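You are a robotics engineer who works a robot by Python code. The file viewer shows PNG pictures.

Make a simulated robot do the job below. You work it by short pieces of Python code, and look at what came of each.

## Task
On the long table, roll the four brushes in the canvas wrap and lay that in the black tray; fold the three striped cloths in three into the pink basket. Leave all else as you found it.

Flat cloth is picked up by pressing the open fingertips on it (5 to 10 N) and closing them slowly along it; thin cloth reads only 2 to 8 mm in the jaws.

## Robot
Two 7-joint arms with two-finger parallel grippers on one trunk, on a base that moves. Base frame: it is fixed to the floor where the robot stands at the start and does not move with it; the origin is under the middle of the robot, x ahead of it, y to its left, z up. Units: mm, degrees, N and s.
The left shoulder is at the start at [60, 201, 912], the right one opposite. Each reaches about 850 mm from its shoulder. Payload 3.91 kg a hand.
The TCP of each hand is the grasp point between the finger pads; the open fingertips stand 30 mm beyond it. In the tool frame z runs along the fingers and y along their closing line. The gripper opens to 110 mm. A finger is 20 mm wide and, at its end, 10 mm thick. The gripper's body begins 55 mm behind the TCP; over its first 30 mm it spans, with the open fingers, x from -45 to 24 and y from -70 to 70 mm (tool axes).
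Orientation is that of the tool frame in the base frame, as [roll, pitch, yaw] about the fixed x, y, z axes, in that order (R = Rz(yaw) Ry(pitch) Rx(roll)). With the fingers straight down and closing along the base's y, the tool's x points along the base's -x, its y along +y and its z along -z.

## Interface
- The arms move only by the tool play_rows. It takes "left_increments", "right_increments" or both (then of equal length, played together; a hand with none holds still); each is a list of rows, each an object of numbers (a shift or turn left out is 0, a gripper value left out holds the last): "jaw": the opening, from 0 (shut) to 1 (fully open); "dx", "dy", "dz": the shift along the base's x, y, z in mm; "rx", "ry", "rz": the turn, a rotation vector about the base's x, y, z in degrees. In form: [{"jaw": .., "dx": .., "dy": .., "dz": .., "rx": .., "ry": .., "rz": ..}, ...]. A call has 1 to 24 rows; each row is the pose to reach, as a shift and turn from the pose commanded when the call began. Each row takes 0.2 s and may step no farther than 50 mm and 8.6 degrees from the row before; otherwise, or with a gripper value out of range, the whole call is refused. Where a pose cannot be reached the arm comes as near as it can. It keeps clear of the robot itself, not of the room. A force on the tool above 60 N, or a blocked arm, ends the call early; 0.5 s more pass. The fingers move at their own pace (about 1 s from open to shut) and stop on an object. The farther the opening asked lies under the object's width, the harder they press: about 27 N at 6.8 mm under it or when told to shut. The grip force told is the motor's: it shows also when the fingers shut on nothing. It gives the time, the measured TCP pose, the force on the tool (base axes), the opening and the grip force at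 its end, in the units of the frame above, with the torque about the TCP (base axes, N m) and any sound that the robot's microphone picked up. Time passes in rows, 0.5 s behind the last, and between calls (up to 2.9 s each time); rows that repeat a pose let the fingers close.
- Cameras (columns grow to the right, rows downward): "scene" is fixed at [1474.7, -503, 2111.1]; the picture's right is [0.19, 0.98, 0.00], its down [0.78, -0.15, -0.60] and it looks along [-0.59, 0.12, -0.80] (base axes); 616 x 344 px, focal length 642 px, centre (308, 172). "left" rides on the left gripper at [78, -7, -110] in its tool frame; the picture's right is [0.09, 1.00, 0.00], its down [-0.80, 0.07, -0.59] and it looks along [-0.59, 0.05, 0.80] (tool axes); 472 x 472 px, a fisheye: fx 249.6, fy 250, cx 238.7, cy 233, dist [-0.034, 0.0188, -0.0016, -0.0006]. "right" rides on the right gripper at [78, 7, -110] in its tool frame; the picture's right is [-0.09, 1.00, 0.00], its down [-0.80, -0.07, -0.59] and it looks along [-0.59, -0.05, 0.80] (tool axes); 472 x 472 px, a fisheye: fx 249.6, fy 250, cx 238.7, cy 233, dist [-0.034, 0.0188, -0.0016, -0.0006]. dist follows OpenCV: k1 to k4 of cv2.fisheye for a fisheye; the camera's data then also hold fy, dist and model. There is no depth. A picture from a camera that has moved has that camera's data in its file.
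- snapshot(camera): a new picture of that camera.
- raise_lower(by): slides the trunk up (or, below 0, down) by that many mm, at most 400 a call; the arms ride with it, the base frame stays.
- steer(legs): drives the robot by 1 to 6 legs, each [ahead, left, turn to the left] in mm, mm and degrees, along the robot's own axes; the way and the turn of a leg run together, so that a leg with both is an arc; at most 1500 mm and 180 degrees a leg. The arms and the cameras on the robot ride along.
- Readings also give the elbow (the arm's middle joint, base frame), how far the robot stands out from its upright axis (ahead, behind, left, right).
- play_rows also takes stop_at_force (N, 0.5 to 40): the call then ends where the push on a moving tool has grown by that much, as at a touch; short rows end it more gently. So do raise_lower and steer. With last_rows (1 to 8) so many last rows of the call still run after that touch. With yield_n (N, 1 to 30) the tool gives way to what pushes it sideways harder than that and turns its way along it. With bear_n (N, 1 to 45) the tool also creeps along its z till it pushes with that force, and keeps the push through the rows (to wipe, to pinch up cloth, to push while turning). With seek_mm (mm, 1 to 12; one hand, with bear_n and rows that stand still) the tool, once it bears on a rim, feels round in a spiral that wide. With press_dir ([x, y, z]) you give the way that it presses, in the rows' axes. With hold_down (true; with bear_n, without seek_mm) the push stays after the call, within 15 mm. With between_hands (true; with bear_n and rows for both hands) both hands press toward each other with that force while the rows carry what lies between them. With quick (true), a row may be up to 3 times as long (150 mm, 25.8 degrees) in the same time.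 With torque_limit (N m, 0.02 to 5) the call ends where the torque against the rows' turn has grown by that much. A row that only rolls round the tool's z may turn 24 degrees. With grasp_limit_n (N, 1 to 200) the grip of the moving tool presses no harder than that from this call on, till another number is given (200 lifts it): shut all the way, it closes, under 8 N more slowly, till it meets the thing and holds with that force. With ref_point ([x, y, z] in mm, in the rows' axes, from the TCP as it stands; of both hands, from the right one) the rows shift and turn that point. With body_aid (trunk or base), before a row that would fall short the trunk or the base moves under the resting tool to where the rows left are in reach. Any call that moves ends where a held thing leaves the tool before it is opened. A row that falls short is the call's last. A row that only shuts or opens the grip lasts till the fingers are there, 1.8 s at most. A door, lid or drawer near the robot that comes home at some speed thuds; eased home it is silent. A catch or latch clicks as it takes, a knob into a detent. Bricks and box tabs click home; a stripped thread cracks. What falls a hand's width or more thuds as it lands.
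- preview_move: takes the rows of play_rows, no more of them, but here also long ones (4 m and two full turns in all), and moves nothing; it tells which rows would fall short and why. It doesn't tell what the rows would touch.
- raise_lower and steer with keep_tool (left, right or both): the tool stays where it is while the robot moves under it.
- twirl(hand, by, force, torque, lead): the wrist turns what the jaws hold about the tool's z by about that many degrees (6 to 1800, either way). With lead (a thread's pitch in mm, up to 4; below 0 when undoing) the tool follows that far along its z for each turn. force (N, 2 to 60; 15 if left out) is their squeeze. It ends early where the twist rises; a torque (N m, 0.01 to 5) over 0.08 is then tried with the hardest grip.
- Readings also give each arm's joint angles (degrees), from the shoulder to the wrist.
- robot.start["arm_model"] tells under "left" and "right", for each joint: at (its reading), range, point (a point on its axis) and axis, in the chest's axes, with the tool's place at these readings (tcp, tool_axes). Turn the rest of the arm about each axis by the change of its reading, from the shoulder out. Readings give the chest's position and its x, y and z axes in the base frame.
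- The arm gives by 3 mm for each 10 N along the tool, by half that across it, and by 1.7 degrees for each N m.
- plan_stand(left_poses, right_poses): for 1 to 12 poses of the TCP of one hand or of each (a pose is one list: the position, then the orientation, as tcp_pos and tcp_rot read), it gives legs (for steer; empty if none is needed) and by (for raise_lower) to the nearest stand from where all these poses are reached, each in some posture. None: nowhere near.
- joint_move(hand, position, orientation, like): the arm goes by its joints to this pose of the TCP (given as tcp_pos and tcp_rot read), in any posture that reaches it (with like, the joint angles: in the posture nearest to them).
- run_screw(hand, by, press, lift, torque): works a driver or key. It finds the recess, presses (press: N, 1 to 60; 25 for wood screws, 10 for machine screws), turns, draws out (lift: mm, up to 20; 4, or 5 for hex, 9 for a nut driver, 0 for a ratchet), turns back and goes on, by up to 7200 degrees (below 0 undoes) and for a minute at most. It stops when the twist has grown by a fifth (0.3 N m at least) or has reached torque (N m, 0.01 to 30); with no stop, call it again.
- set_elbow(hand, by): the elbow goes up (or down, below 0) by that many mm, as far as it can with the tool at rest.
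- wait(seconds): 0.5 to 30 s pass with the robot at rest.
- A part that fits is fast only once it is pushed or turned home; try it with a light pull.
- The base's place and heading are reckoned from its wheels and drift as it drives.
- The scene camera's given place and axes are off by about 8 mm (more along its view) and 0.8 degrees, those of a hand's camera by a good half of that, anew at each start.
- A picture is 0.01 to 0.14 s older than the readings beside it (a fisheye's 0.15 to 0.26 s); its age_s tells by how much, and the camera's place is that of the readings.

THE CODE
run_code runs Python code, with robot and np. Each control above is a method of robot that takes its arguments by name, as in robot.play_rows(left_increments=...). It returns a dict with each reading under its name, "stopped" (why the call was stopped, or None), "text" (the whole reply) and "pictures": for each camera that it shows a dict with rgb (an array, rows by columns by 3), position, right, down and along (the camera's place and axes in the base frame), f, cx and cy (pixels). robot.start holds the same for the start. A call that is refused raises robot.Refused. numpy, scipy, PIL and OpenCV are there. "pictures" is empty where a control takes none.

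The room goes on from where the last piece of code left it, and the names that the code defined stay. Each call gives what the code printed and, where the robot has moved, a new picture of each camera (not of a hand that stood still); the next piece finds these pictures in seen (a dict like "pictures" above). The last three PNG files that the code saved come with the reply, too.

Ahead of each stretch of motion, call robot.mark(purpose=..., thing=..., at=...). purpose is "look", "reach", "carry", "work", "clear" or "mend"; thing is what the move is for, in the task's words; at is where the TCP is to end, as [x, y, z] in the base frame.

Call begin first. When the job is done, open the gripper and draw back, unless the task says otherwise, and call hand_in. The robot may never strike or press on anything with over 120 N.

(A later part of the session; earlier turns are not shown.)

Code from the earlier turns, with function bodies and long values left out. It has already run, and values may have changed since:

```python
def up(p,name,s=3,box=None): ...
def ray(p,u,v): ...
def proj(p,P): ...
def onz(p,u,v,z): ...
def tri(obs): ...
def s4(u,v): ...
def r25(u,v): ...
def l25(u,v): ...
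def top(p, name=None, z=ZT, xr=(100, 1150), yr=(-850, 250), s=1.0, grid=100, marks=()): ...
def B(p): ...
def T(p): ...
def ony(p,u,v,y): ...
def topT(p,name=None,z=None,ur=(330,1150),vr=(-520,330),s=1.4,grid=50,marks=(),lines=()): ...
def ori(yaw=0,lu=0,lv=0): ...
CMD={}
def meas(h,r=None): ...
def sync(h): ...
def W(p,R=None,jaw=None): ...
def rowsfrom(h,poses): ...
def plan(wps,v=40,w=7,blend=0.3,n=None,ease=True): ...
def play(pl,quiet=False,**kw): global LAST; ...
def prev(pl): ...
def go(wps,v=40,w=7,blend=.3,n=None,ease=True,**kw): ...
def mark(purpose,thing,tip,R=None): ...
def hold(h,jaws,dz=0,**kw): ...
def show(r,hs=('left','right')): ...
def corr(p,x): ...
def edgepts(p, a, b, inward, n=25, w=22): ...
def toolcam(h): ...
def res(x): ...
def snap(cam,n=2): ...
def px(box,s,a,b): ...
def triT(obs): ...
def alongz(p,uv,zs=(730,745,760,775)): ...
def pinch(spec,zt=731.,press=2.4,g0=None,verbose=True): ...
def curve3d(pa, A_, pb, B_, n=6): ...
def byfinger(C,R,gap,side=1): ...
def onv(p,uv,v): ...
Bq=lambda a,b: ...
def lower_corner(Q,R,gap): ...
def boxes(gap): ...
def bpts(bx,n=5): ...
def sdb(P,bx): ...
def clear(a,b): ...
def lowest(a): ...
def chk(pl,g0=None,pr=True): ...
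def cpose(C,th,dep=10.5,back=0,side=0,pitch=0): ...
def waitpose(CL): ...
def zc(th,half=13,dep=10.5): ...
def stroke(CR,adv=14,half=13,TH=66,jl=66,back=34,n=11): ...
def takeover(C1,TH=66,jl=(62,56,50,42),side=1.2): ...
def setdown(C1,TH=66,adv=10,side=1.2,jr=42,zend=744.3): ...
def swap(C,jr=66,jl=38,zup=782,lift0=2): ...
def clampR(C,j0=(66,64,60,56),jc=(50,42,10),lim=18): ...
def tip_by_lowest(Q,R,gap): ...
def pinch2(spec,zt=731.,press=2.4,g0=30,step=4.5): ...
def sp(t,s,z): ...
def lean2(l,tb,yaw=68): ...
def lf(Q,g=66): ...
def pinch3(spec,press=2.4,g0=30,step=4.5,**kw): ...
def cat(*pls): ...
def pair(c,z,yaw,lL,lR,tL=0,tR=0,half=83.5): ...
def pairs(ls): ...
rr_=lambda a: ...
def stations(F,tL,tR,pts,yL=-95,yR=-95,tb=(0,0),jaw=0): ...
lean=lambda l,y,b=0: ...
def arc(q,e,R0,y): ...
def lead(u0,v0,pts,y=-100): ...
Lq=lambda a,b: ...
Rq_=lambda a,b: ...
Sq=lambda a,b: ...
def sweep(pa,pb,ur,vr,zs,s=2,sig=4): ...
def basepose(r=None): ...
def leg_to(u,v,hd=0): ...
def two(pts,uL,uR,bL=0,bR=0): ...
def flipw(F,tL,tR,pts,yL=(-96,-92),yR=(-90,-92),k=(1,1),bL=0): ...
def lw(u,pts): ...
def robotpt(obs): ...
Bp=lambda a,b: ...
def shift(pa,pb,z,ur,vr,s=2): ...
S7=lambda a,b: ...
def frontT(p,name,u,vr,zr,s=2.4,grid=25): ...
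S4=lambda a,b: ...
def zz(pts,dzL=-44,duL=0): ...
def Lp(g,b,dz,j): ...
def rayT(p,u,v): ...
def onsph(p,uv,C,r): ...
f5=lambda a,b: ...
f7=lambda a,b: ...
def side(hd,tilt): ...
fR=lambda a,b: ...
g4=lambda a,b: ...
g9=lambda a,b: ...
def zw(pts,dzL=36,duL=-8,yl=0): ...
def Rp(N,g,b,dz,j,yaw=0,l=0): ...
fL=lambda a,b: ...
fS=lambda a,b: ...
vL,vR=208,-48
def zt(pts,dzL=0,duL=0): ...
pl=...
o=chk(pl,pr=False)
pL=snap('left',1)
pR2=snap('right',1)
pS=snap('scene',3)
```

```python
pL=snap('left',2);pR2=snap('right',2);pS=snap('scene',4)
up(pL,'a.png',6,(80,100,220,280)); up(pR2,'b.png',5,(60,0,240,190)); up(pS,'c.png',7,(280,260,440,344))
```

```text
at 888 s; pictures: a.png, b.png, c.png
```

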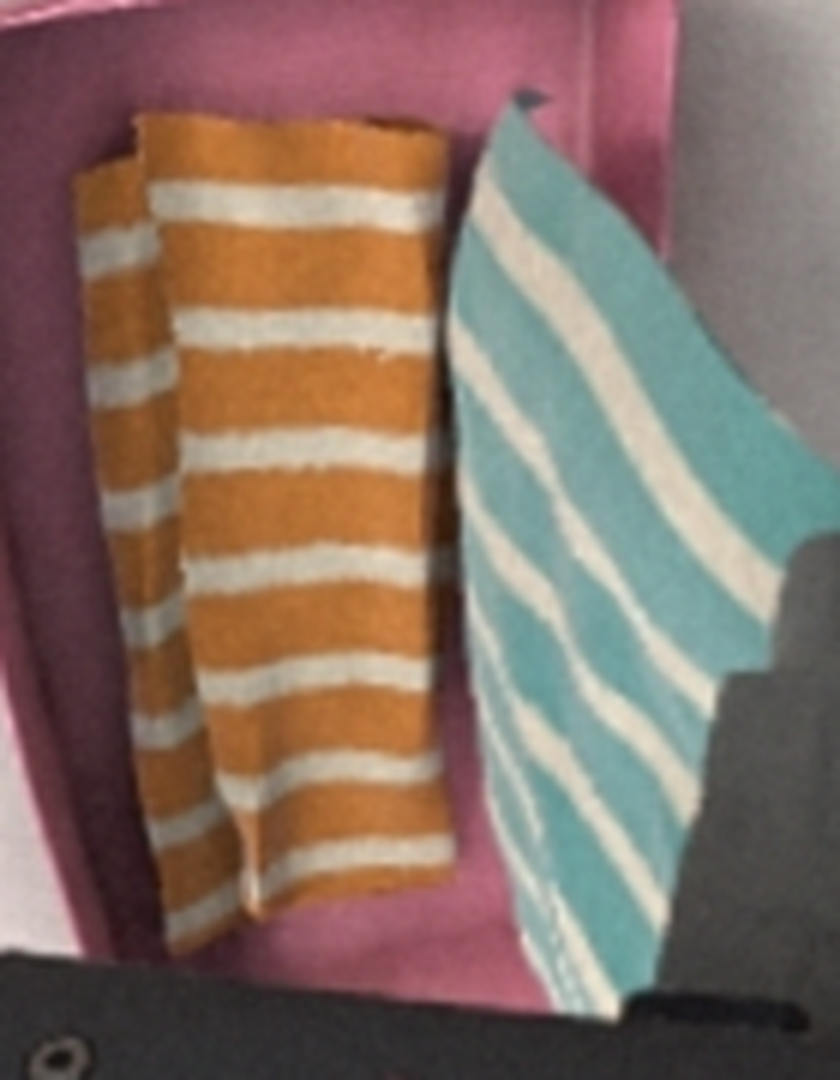

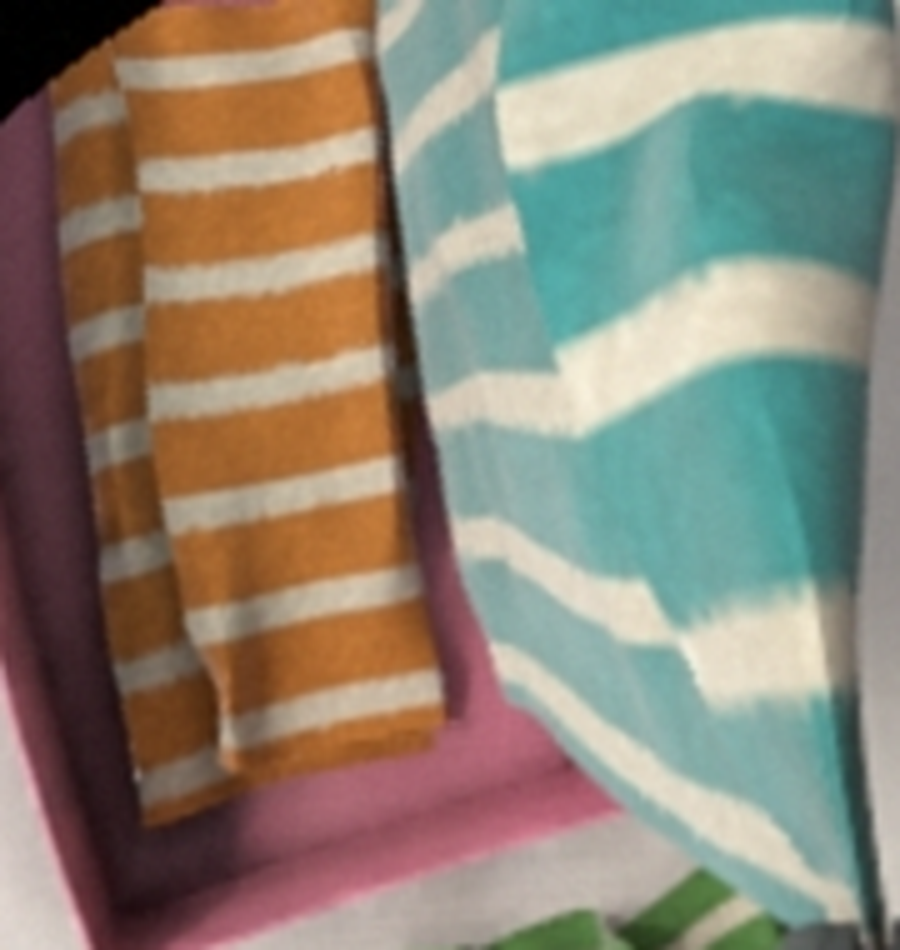

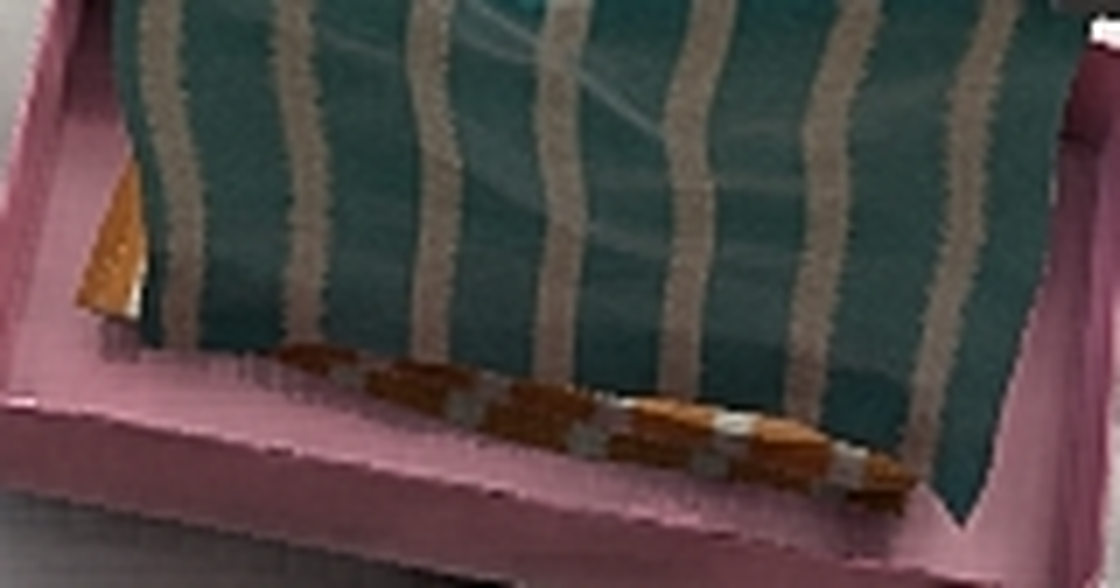

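```python
fL=lambda a,b:(80+a/6-.42,100+b/6-.42); fR=lambda a,b:(60+a/5-.4,b/5-.4); fS=lambda a,b:(280+a/7-.43,260+b/7-.43)
print('BL',triT([(pL,fL(552,98)),(pS,fS(962,530))]))
print('s1',triT([(pL,fL(478,190)),(pS,fS(918,485))]))
print('s2',triT([(pL,fL(450,325)),(pS,fS(803,425))]))
print('s4',triT([(pR2,fR(413,288)),(pS,fS(555,383))]))
print('s6',triT([(pR2,fR(455,540)),(pS,fS(303,345))]))
print('BR',triT([(pR2,fR(505,700)),(pS,fS(142,347))]))
print('orange far R',T(onz(pR2,*fR(443,722),748)).round(),'far mid',T(onz(pR2,*fR(385,368),752)).round(),'far L',T(onz(pL,*fL(447,130),750)).round(),'near',T(onz(pR2,*fR(143,825),738)).round(),T(onz(pL,*fL(75,178),738)).round())
```

```text
BL (array([957.7, 217.4, 783.7]), [0.9, 0.9])
s1 (array([940.7, 198. , 780.1]), [6.7, 6.7])
s2 (array([930.4, 161.1, 786.6]), [5.5, 5.5])
s4 (array([928.5,  85.5, 773.2]), [1.5, 1.5])
s6 (array([929.3,   1.6, 771.4]), [3.7, 3.7])
BR (array([937.1, -52.9, 768.9]), [7.2, 7.2])
orange far R [917. -66. 748.] far mid [920.  61. 752.] far L [935. 204. 750.] near [805. -67. 738.] [828. 204. 738.]
at 888 s; pictures: none, as the robot has not moved
```

```python
vL,vR=198,-58
mark('work','teal striped cloth',(818,vR,922),lean(0,-90,19))
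pl=plan(zt([(914,1036,29),(909,1020,28),(818,922,18)],0,8),v=15,w=4,blend=.25)
o=chk(pl,pr=False); print(o.min(0),len(pl['left'])); r=prev(pl)
if 'every row' in r['text']: r=play(pl)
pL=snap('left',1);pR2=snap('right',1);pS=snap('scene',3)
topT(pS,'a.png',z=748,ur=(780,980),vr=(-100,260),s=3,grid=20)
up(pL,'b.png',3,(60,40,330,280)); topT(pR2,'c.png',z=748,ur=(780,980),vr=(-100,160),s=3.6,grid=20)
```

```text
[111.         918.56991136 918.27224463] 13
preview 13 rows: every row is in reach
L tip [825.4 197.6 922.6] lean [-18.1   0.1] F [ 1.1 -0.2  0.6] gap 2.2 g 27.4 j [28, 52, 42, 72, -63, 58, -65]
R tip [817.6 -58.8 921.9] lean [-18.9   0.2] F [ 0.5  0.2 -0.6] gap 2.9 g 2.8 j [-22, 62, 5, 63, -40, 52, 135]
  | stops so far: 1
at 892 s; pictures: scene, right, left, a.png, b.png, c.png
```

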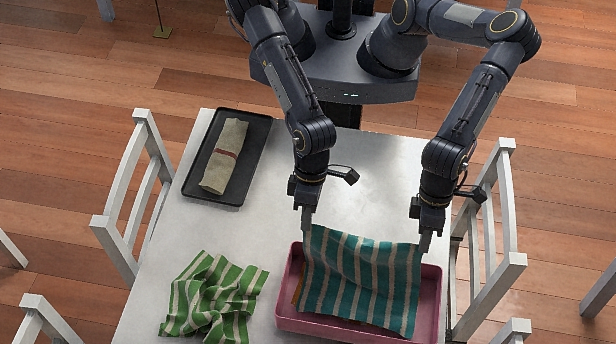

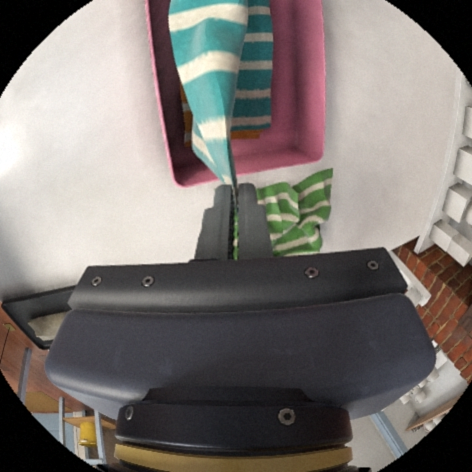

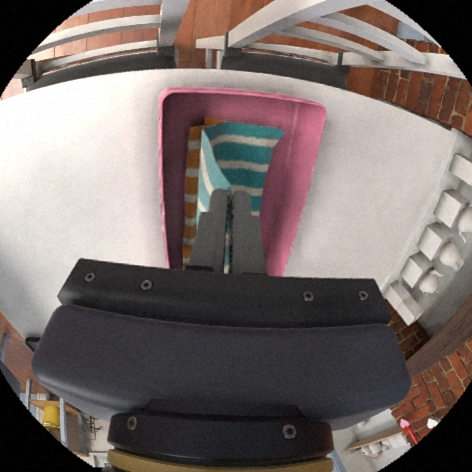

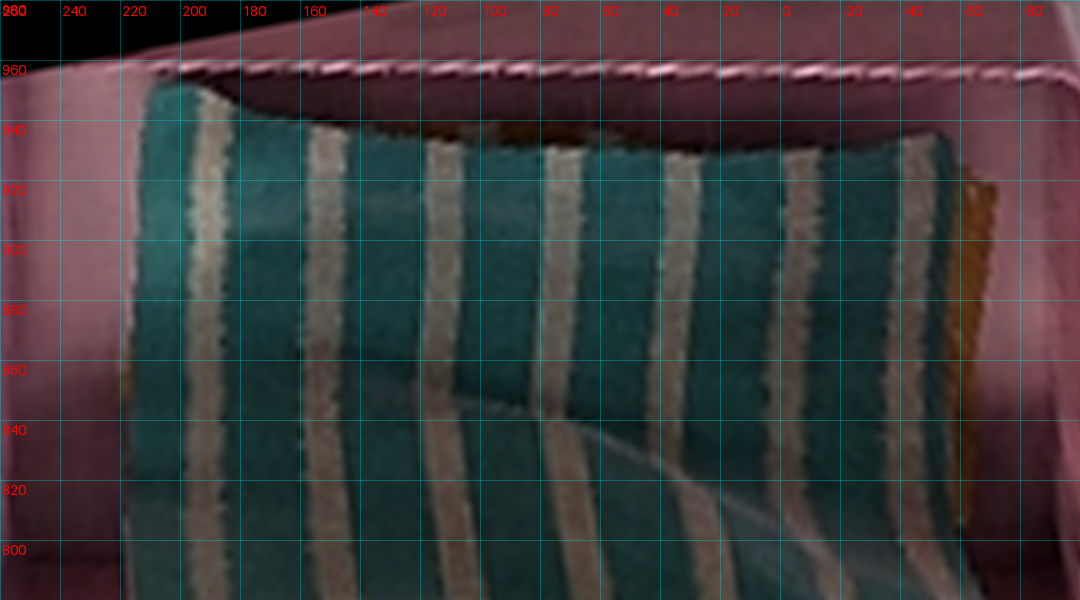

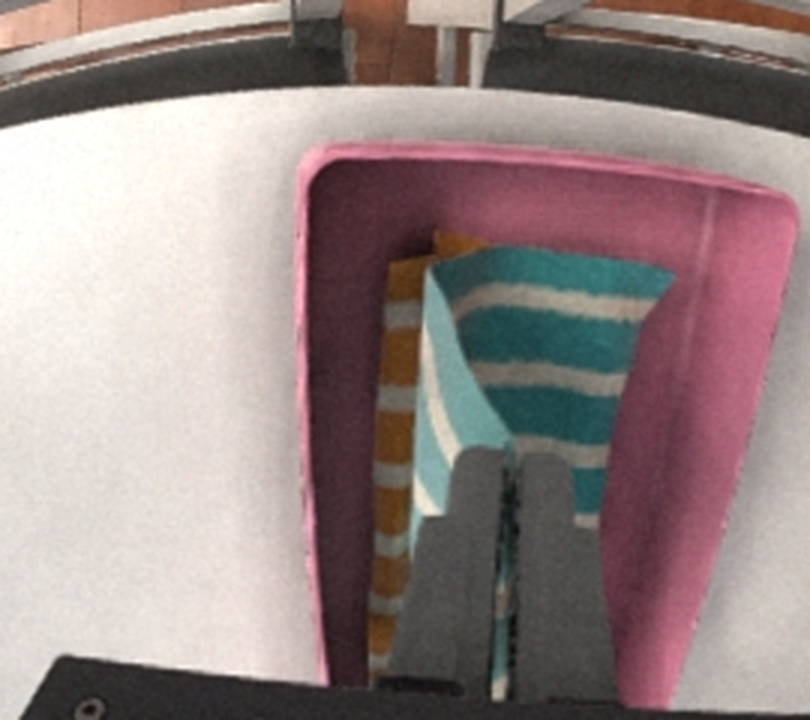

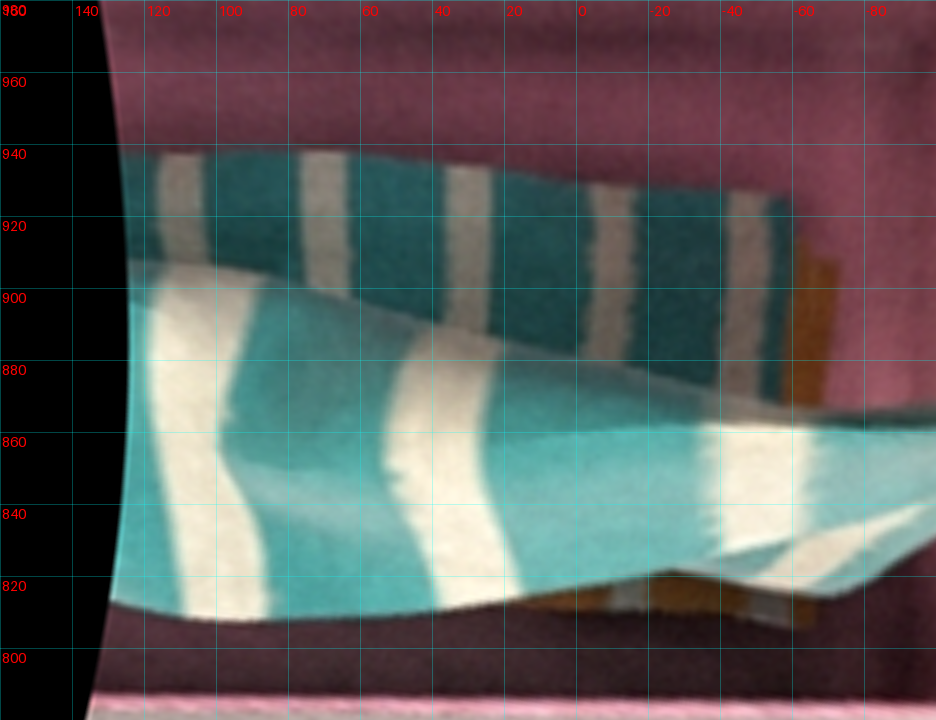

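```python
mark('work','teal striped cloth',(926,vR,819),lean(0,-90,29))
pl=plan(zt([(866,882,22),(926,820,28)],0,10),v=15,w=4,blend=.25)
r=prev(pl)
if 'every row' in r['text']: r=play(pl)
pL=snap('left',1);pR2=snap('right',1);pS=snap('scene',3)
topT(pS,'a.png',z=752,ur=(780,980),vr=(-100,260),s=3,grid=20)
topT(pL,'b.png',z=752,ur=(790,980),vr=(40,260),s=4,grid=20); topT(pR2,'c.png',z=752,ur=(780,980),vr=(-100,160),s=3.6,grid=20)
```

```text
preview 12 rows: every row is in reach
L tip [935.1 197.4 820.3] lean [-27.9   0.1] F [ 1.3 -0.1  0.4] gap 2.2 g 27.2 j [22, 74, 38, 48, -70, 45, -71]
R tip [925.5 -58.2 819.3] lean [-28.8   0. ] F [ 0.3  0.2 -0.4] gap 2.9 g 3.7 j [-18, 85, 2, 36, -42, 43, 130]
  | stops so far: 1
at 895 s; pictures: scene, right, left, a.png, b.png, c.png
```

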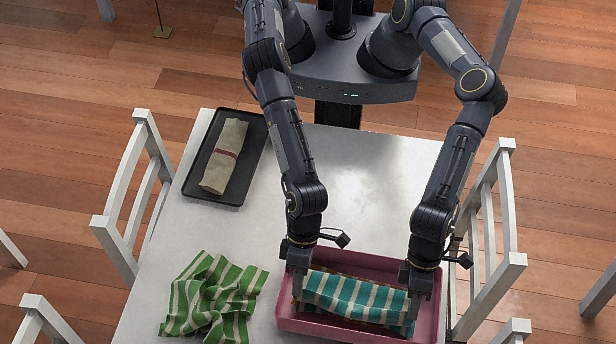

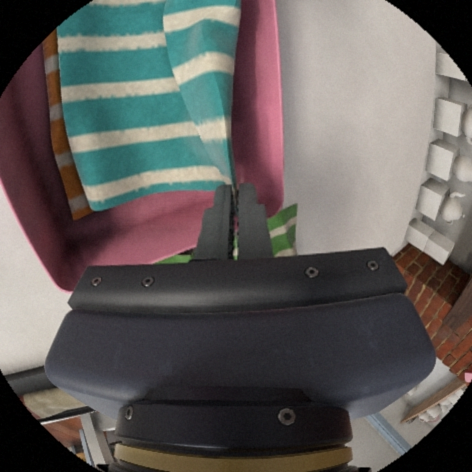

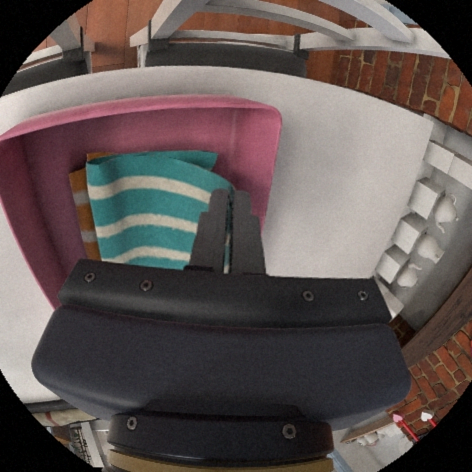

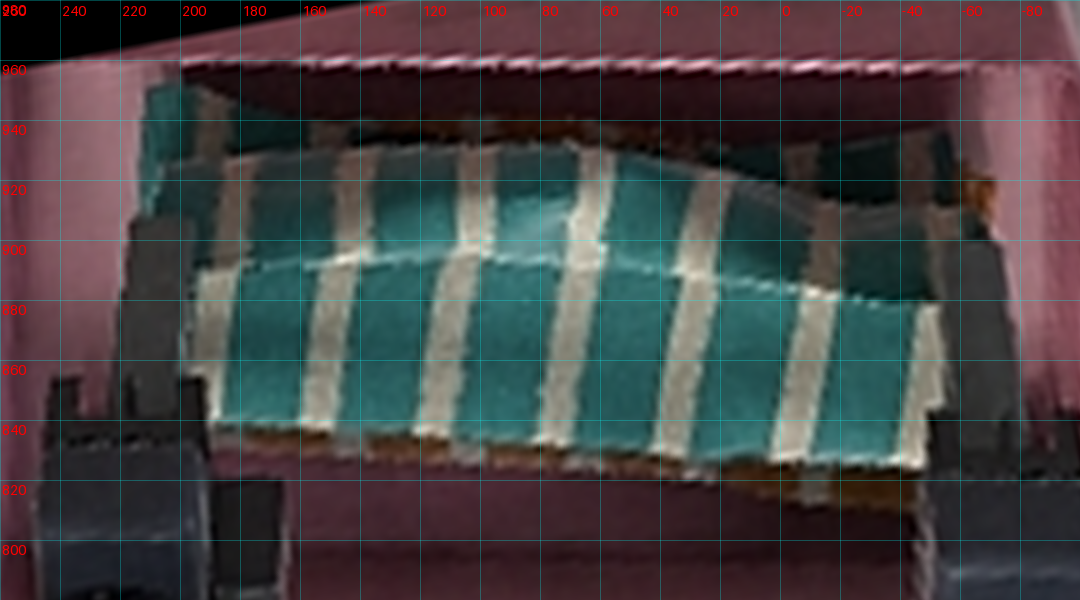

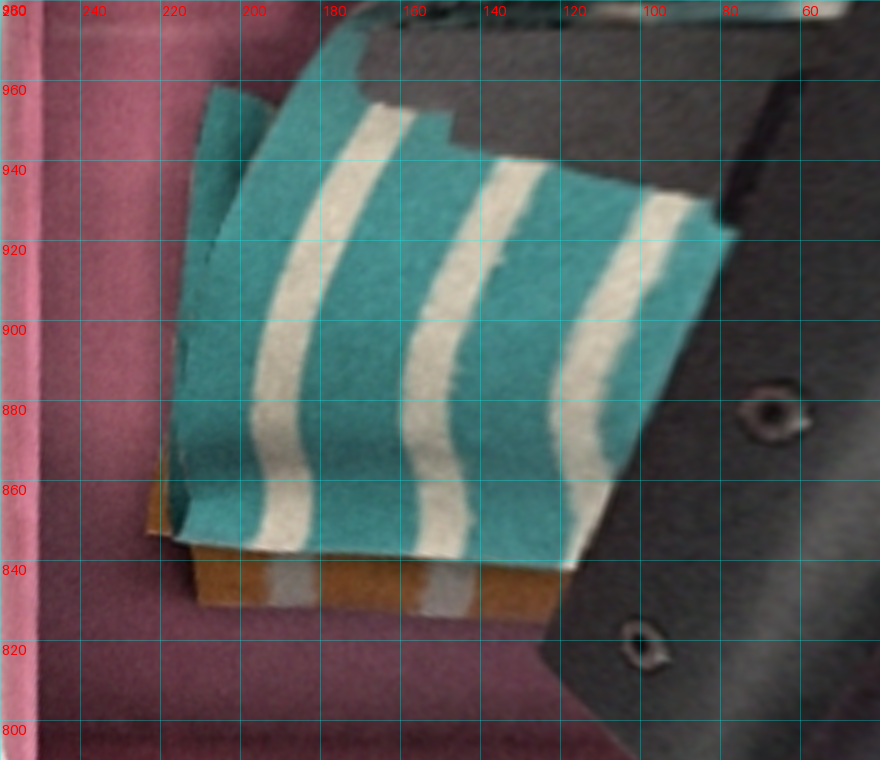

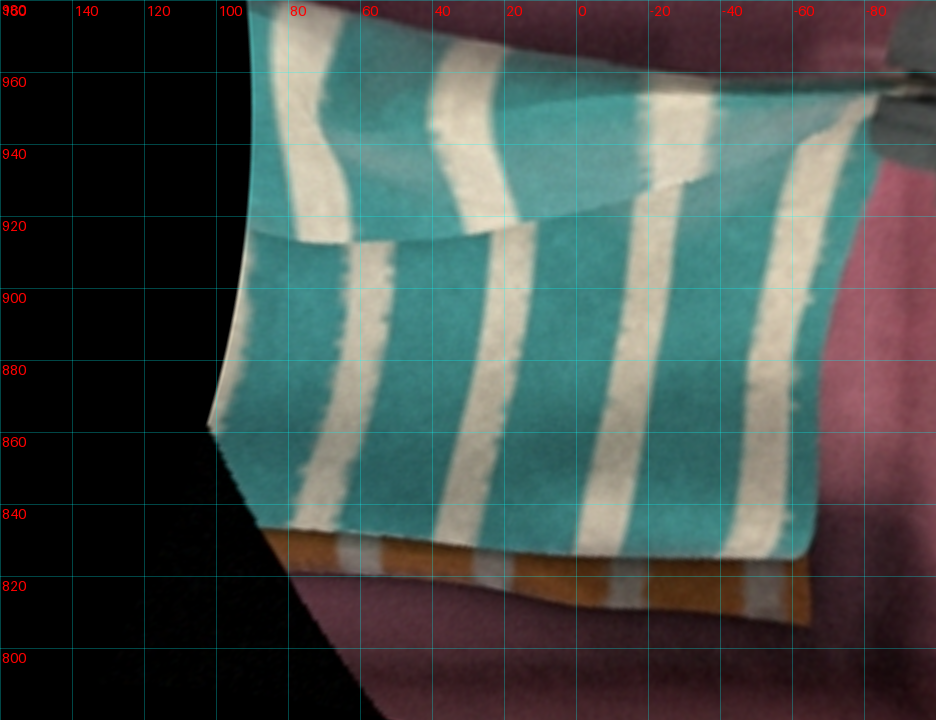

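```python
mark('work','teal striped cloth',(868,-57,765),lean(0,-90,13))
w={'right':[W([925,-58,798],lean(0,-90,27),0),W([912,-58,779],lean(0,-90,23),0),W([890,-57,769],lean(0,-90,18),0),W([868,-56,765],lean(0,-90,13),0)],
   'left':[W([938,199,798],lean(0,-90,26),0),W([926,201,779],lean(0,-90,21),0),W([905,203,769],lean(0,-90,14),0),W([884,204,765],lean(0,-90,8),0)]}
pl=plan(w,v=13,w=4,blend=.25)
r=prev(pl)
if 'every row' in r['text']: r=play(pl)
pL=snap('left',1);pR2=snap('right',1);pS=snap('scene',4)
topT(pS,'a.png',z=755,ur=(780,980),vr=(-100,260),s=3,grid=20)
up(pL,'b.png',4,(110,110,360,280)); up(pR2,'c.png',3,(80,0,400,260))
```

```text
preview 9 rows: every row is in reach
L tip [884.  202.9 765.5] lean [-7.9  0.1] F [0.6 0.  0.1] gap 2.2 g 27.2 j [20, 83, 41, 32, -65, 67, -82]
R tip [867.4 -56.2 765.5] lean [-12.9   0.2] F [ 0.2 -0.3 -0.6] gap 2.9 g 2.6 j [-15, 90, 9, 32, -39, 57, 124]
  | stops so far: 1
at 897 s; pictures: scene, right, left, a.png, b.png, c.png
```

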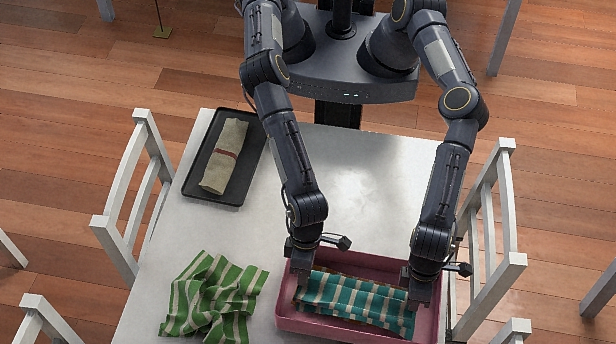

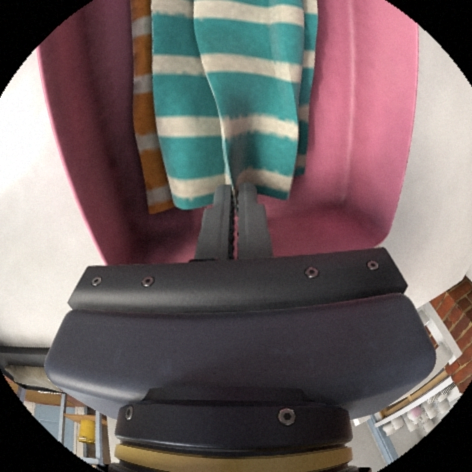

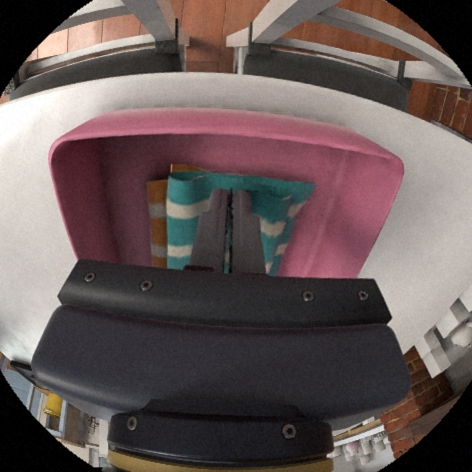

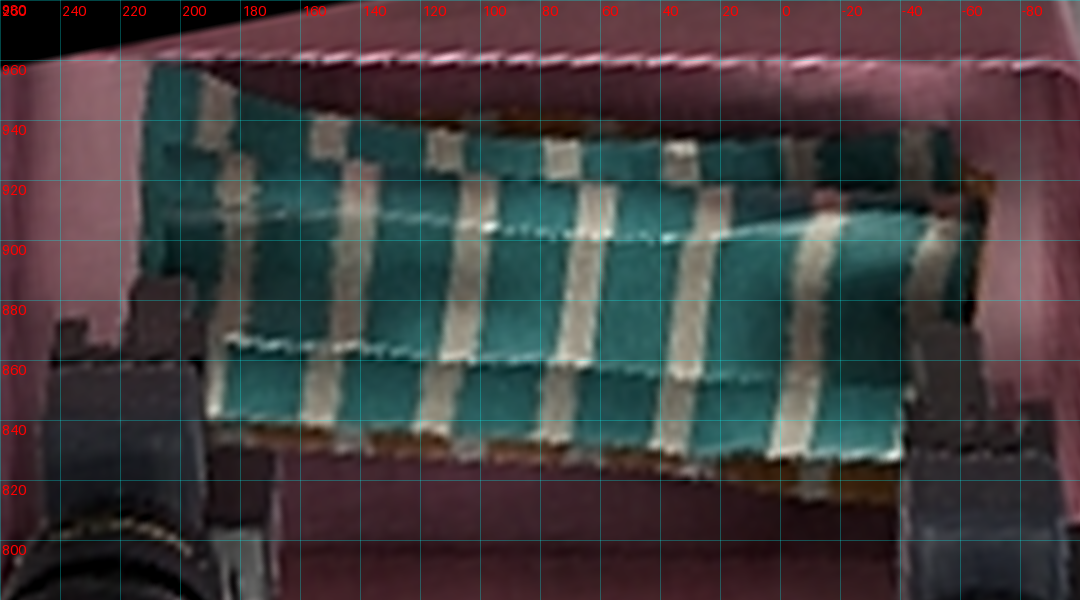

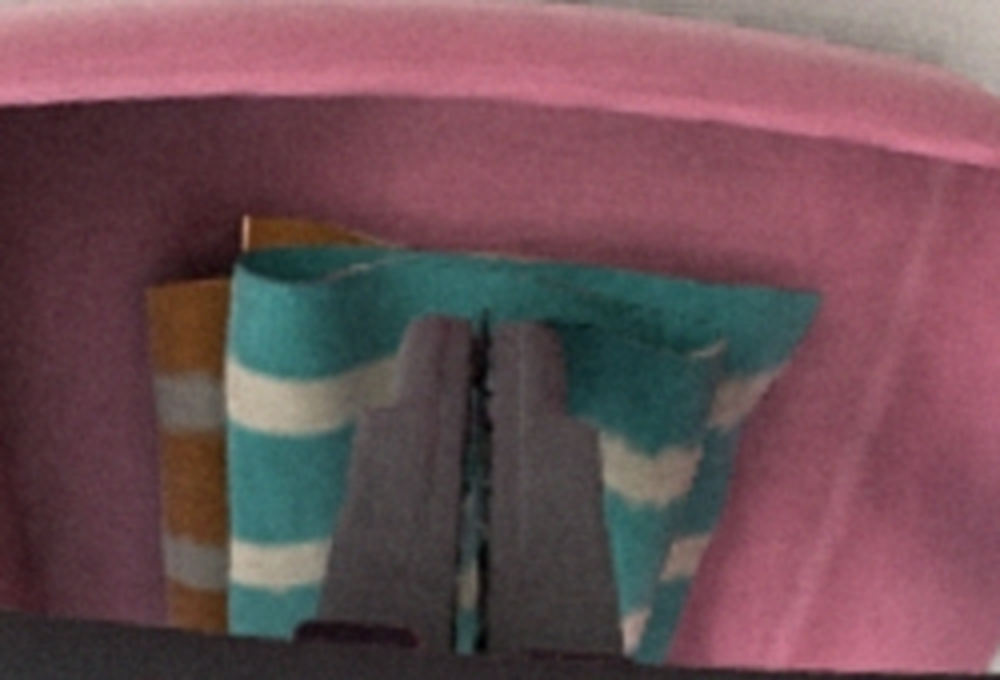

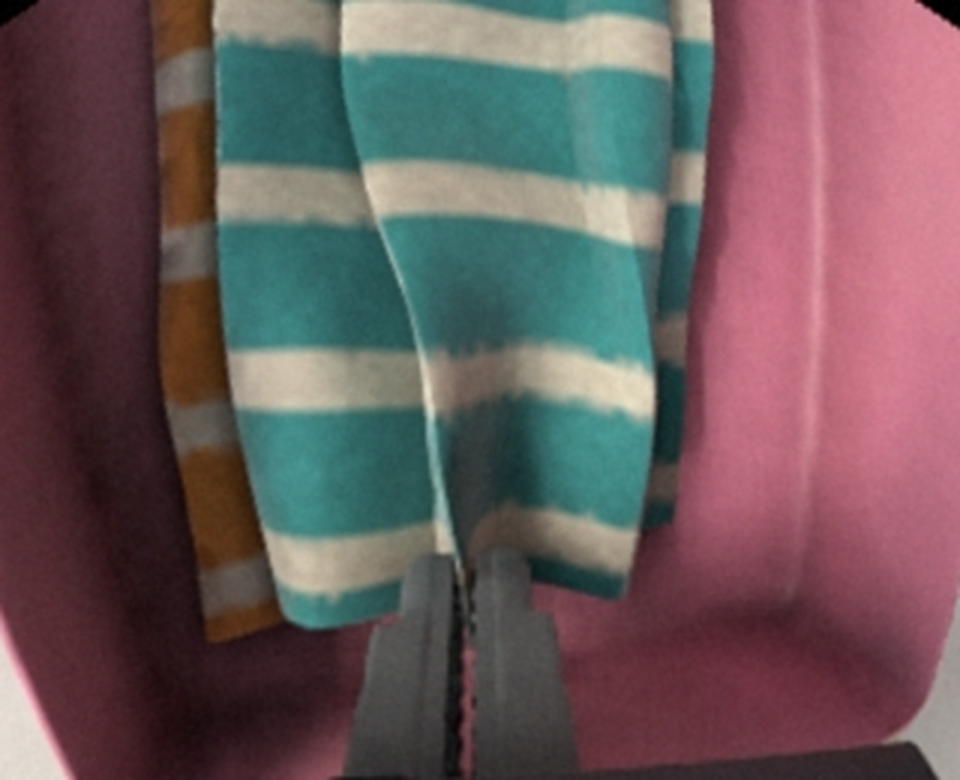

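```python
def opening(h,gs,dz=0):
    p,R_=CMD[h]; y=R_.apply([0,1,0]); y=y*np.sign(y[0]); g0=2.5; out=[]
    for i,g in enumerate(gs):
        q=p-(g-g0)/2*np.array([y[0],y[1],0])+np.array([0,0,(g-g0)/2*y[2]+dz*(i+1)/len(gs)]); out.append((q,R_,g))
    return out
gs=[14,26,38,50,52]
po={h:opening(h,gs,3) for h in ('left','right')}
print([q[0].round(1) for q in po['right']])
mark('clear','teal striped cloth',(835,-56,820),CMD['right'][1])
r=play(po,quiet=True)
(pL0,RL0),(pR0,RR0)=CMD['left'],CMD['right']
pl=plan({'left':[W(pL0+[-6,0,14],RL0),W(pL0+[-12,-4,55],RL0)],'right':[W(pR0+[-6,0,14],RR0),W(pR0+[-12,-4,55],RR0)]},v=16,w=5,blend=.25)
r=play(pl)
pL=snap('left',2);pR2=snap('right',2);pS=snap('scene',4)
topT(pS,'a.png',z=755,ur=(780,980),vr=(-100,260),s=3,grid=20)
up(pL,'b.png',4,(110,90,360,280)); up(pR2,'c.png',3,(80,0,400,260))
```

```text
[array([862.4, -56. , 766.9]), array([856.6, -56. , 768.8]), array([850.7, -56. , 770.8]), array([844.9, -56. , 772.7]), array([843.9, -56. , 773.6])]
L tip [847.  199.5 827.1] lean [-7.9  0.1] F [0.5 0.1 0.1] gap 50.6 g 0.1 j [24, 70, 40, 52, -64, 66, -73]
R tip [831.4 -60.3 828.5] lean [-12.8   0.1] F [ 0.3 -0.4 -0.7] gap 51.5 g 0.0 j [-17, 75, 7, 52, -39, 53, 130]
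  | stops so far: 1
at 900 s; pictures: scene, right, left, a.png, b.png, c.png
```

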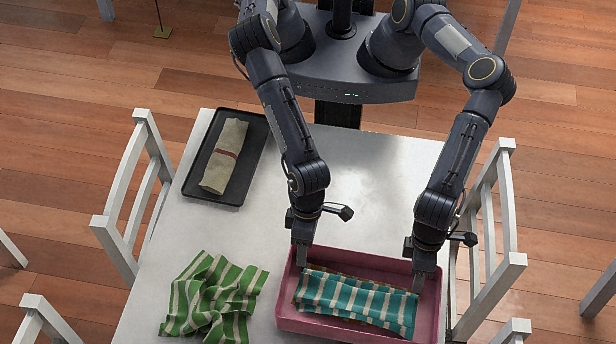

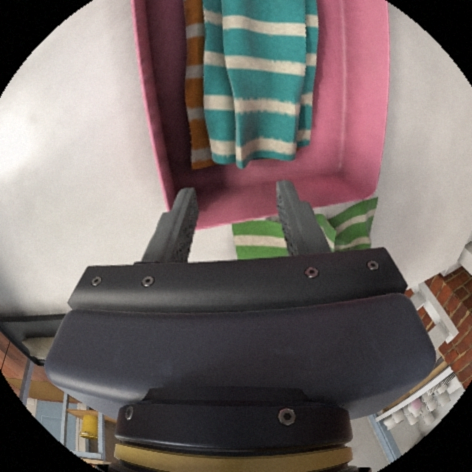

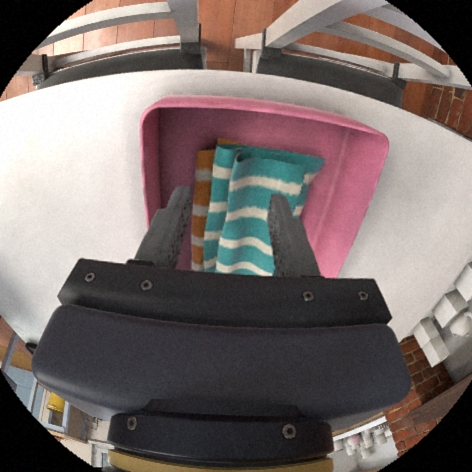

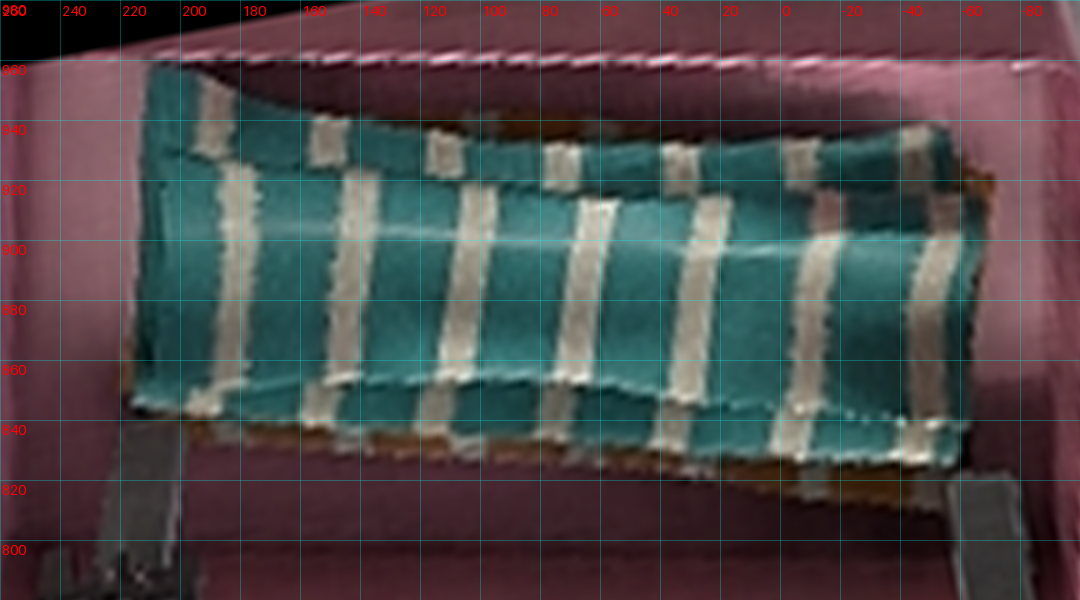

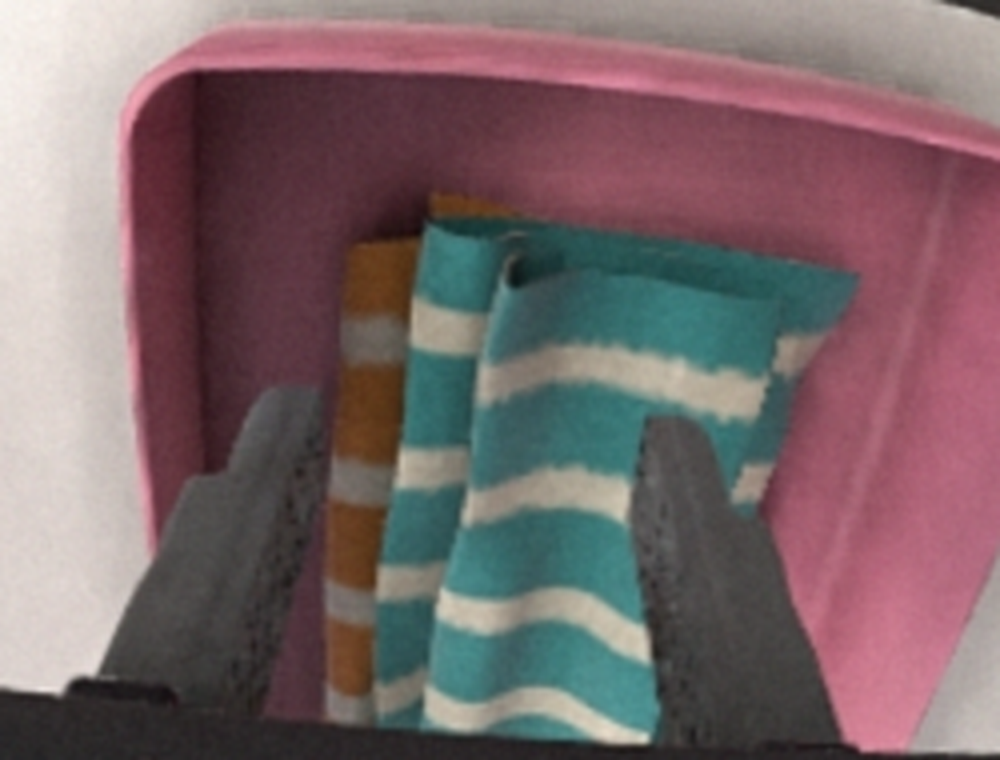

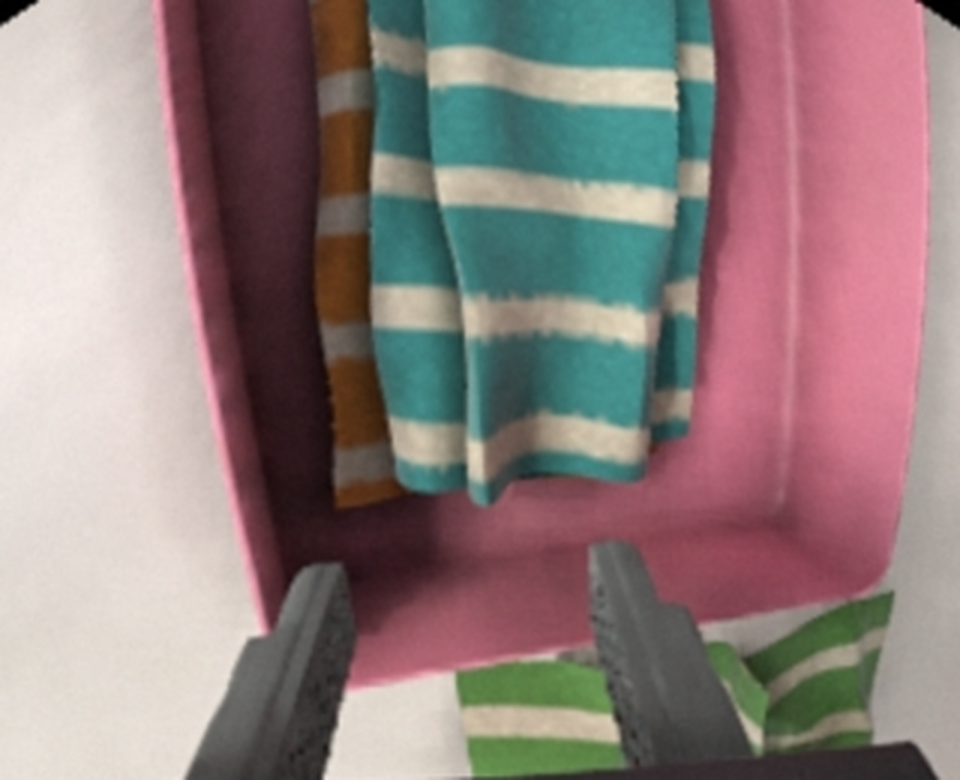

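```python
pL=snap('left',5);pR2=snap('right',5);pS=snap('scene',8)
up(pL,'a.png',7,(185,125,335,245)); up(pR2,'b.png',6,(170,40,330,185)); up(pS,'c.png',8,(285,255,430,344))
print(T(pL['position']).round(),T(pR2['position']).round())
```

```text
[827. 281. 968.] [806.  14. 971.]
at 900 s; pictures: a.png, b.png, c.png
```

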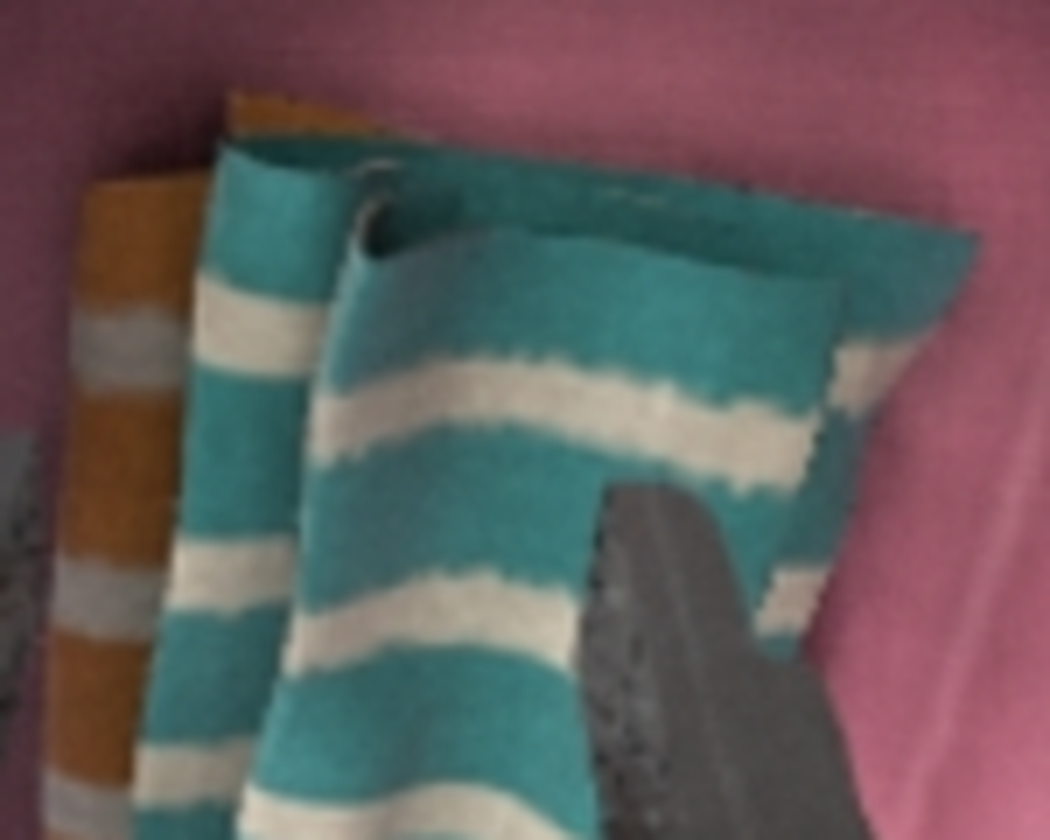

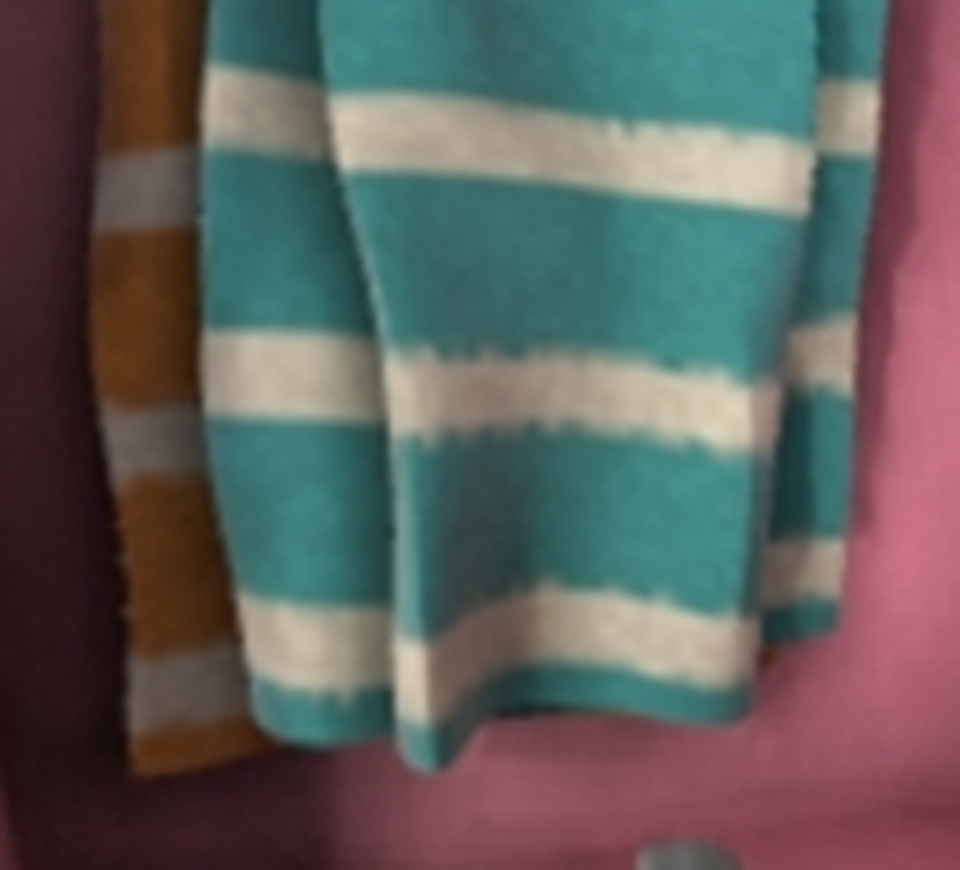

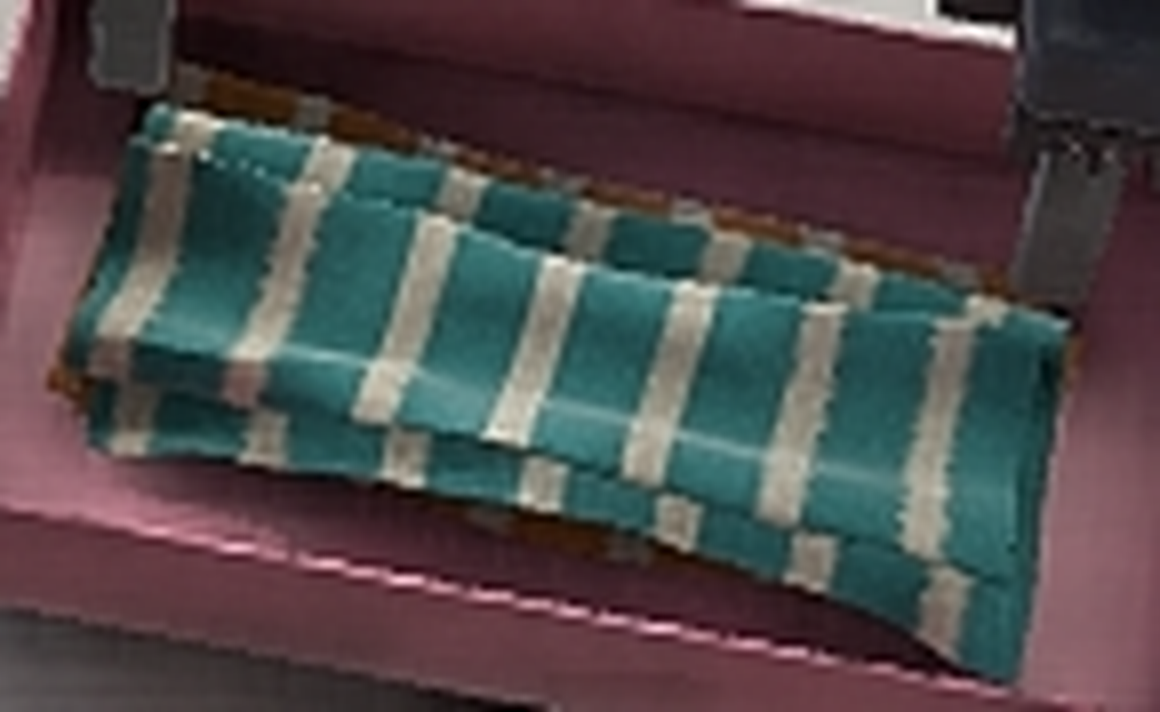

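```python
fL=lambda a,b:(185+a/7-.43,125+b/7-.43); fR=lambda a,b:(170+a/6-.42,40+b/6-.42); fS=lambda a,b:(285+a/8-.44,255+b/8-.44)
for nm,p,f,a,b in (('crest7',pR2,fR,(418,685),(168,148)),('crest6',pR2,fR,(400,395),(305,188)),('crest5',pR2,fR,(338,132),(437,218)),
 ('crest1',pL,fL,(318,430),(955,325)),('crest2',pL,fL,(296,645),(822,308)),('crest3',pL,fL,(248,815),(692,285)),
 ('f1 7',pR2,fR,(250,645),(200,115)),('f1 6',pR2,fR,(208,372),(335,143)),('f1 5',pR2,fR,(208,105),(465,175)),('f1 1',pL,fL,(200,315),(985,300)),('f1 2',pL,fL,(178,575),(857,268)),('f1 3',pL,fL,(138,775),(730,235)),
 ('f2 7',pR2,fR,(750,655),(115,345)),('f2 6',pR2,fR,(765,412),(247,372)),('f2 5',pR2,fR,(808,178),(372,415)),('f2 1',pL,fL,(812,452),(925,555)),
 ('hem7',pR2,fR,(840,568),(130,452)),('hem5',pR2,fR,(878,115),(402,483))):
    print(nm,triT([(p,f(*a)),(pS,fS(*b))]))
```

```text
crest7 (array([847.5, -50.8, 771.7]), [1.2, 1.2])
crest6 (array([850. ,  -9.6, 765.6]), [1.1, 1.1])
crest5 (array([847. ,  29.6, 755. ]), [1.0, 1.0])
crest1 (array([858.1, 181.9, 767.3]), [1.0, 1.0])
crest2 (array([858.1, 144.6, 762.3]), [0.1, 0.1])
crest3 (array([853.9, 107. , 754.3]), [0.0, 0.0])
f1 7 (array([826.4, -45.2, 755.8]), [1.4, 1.4])
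f1 6 (array([825.7,  -4.1, 750.7]), [1.0, 1.0])
f1 5 (array([829.9,  35.7, 752.1]), [0.8, 0.8])
f1 1 (array([842.5, 191.5, 754.4]), [0.0, 0.0])
f1 2 (array([841.1, 153.5, 758. ]), [0.1, 0.1])
f1 3 (array([836.3, 116. , 755.4]), [0.0, 0.0])
f2 7 (array([905.4, -56.4, 757.8]), [2.3, 2.3])
f2 6 (array([907.7, -16.8, 759. ]), [1.5, 1.5])
f2 5 (array([915.3,  20.8, 760.9]), [1.4, 1.4])
f2 1 (array([928.8, 180.3, 764. ]), [1.1, 1.1])
hem7 (array([930.1, -47.2, 742. ]), [2.3, 2.3])
hem5 (array([931.4,  32.2, 754.6]), [1.5, 1.5])
at 900 s; pictures: none, as the robot has not moved
```

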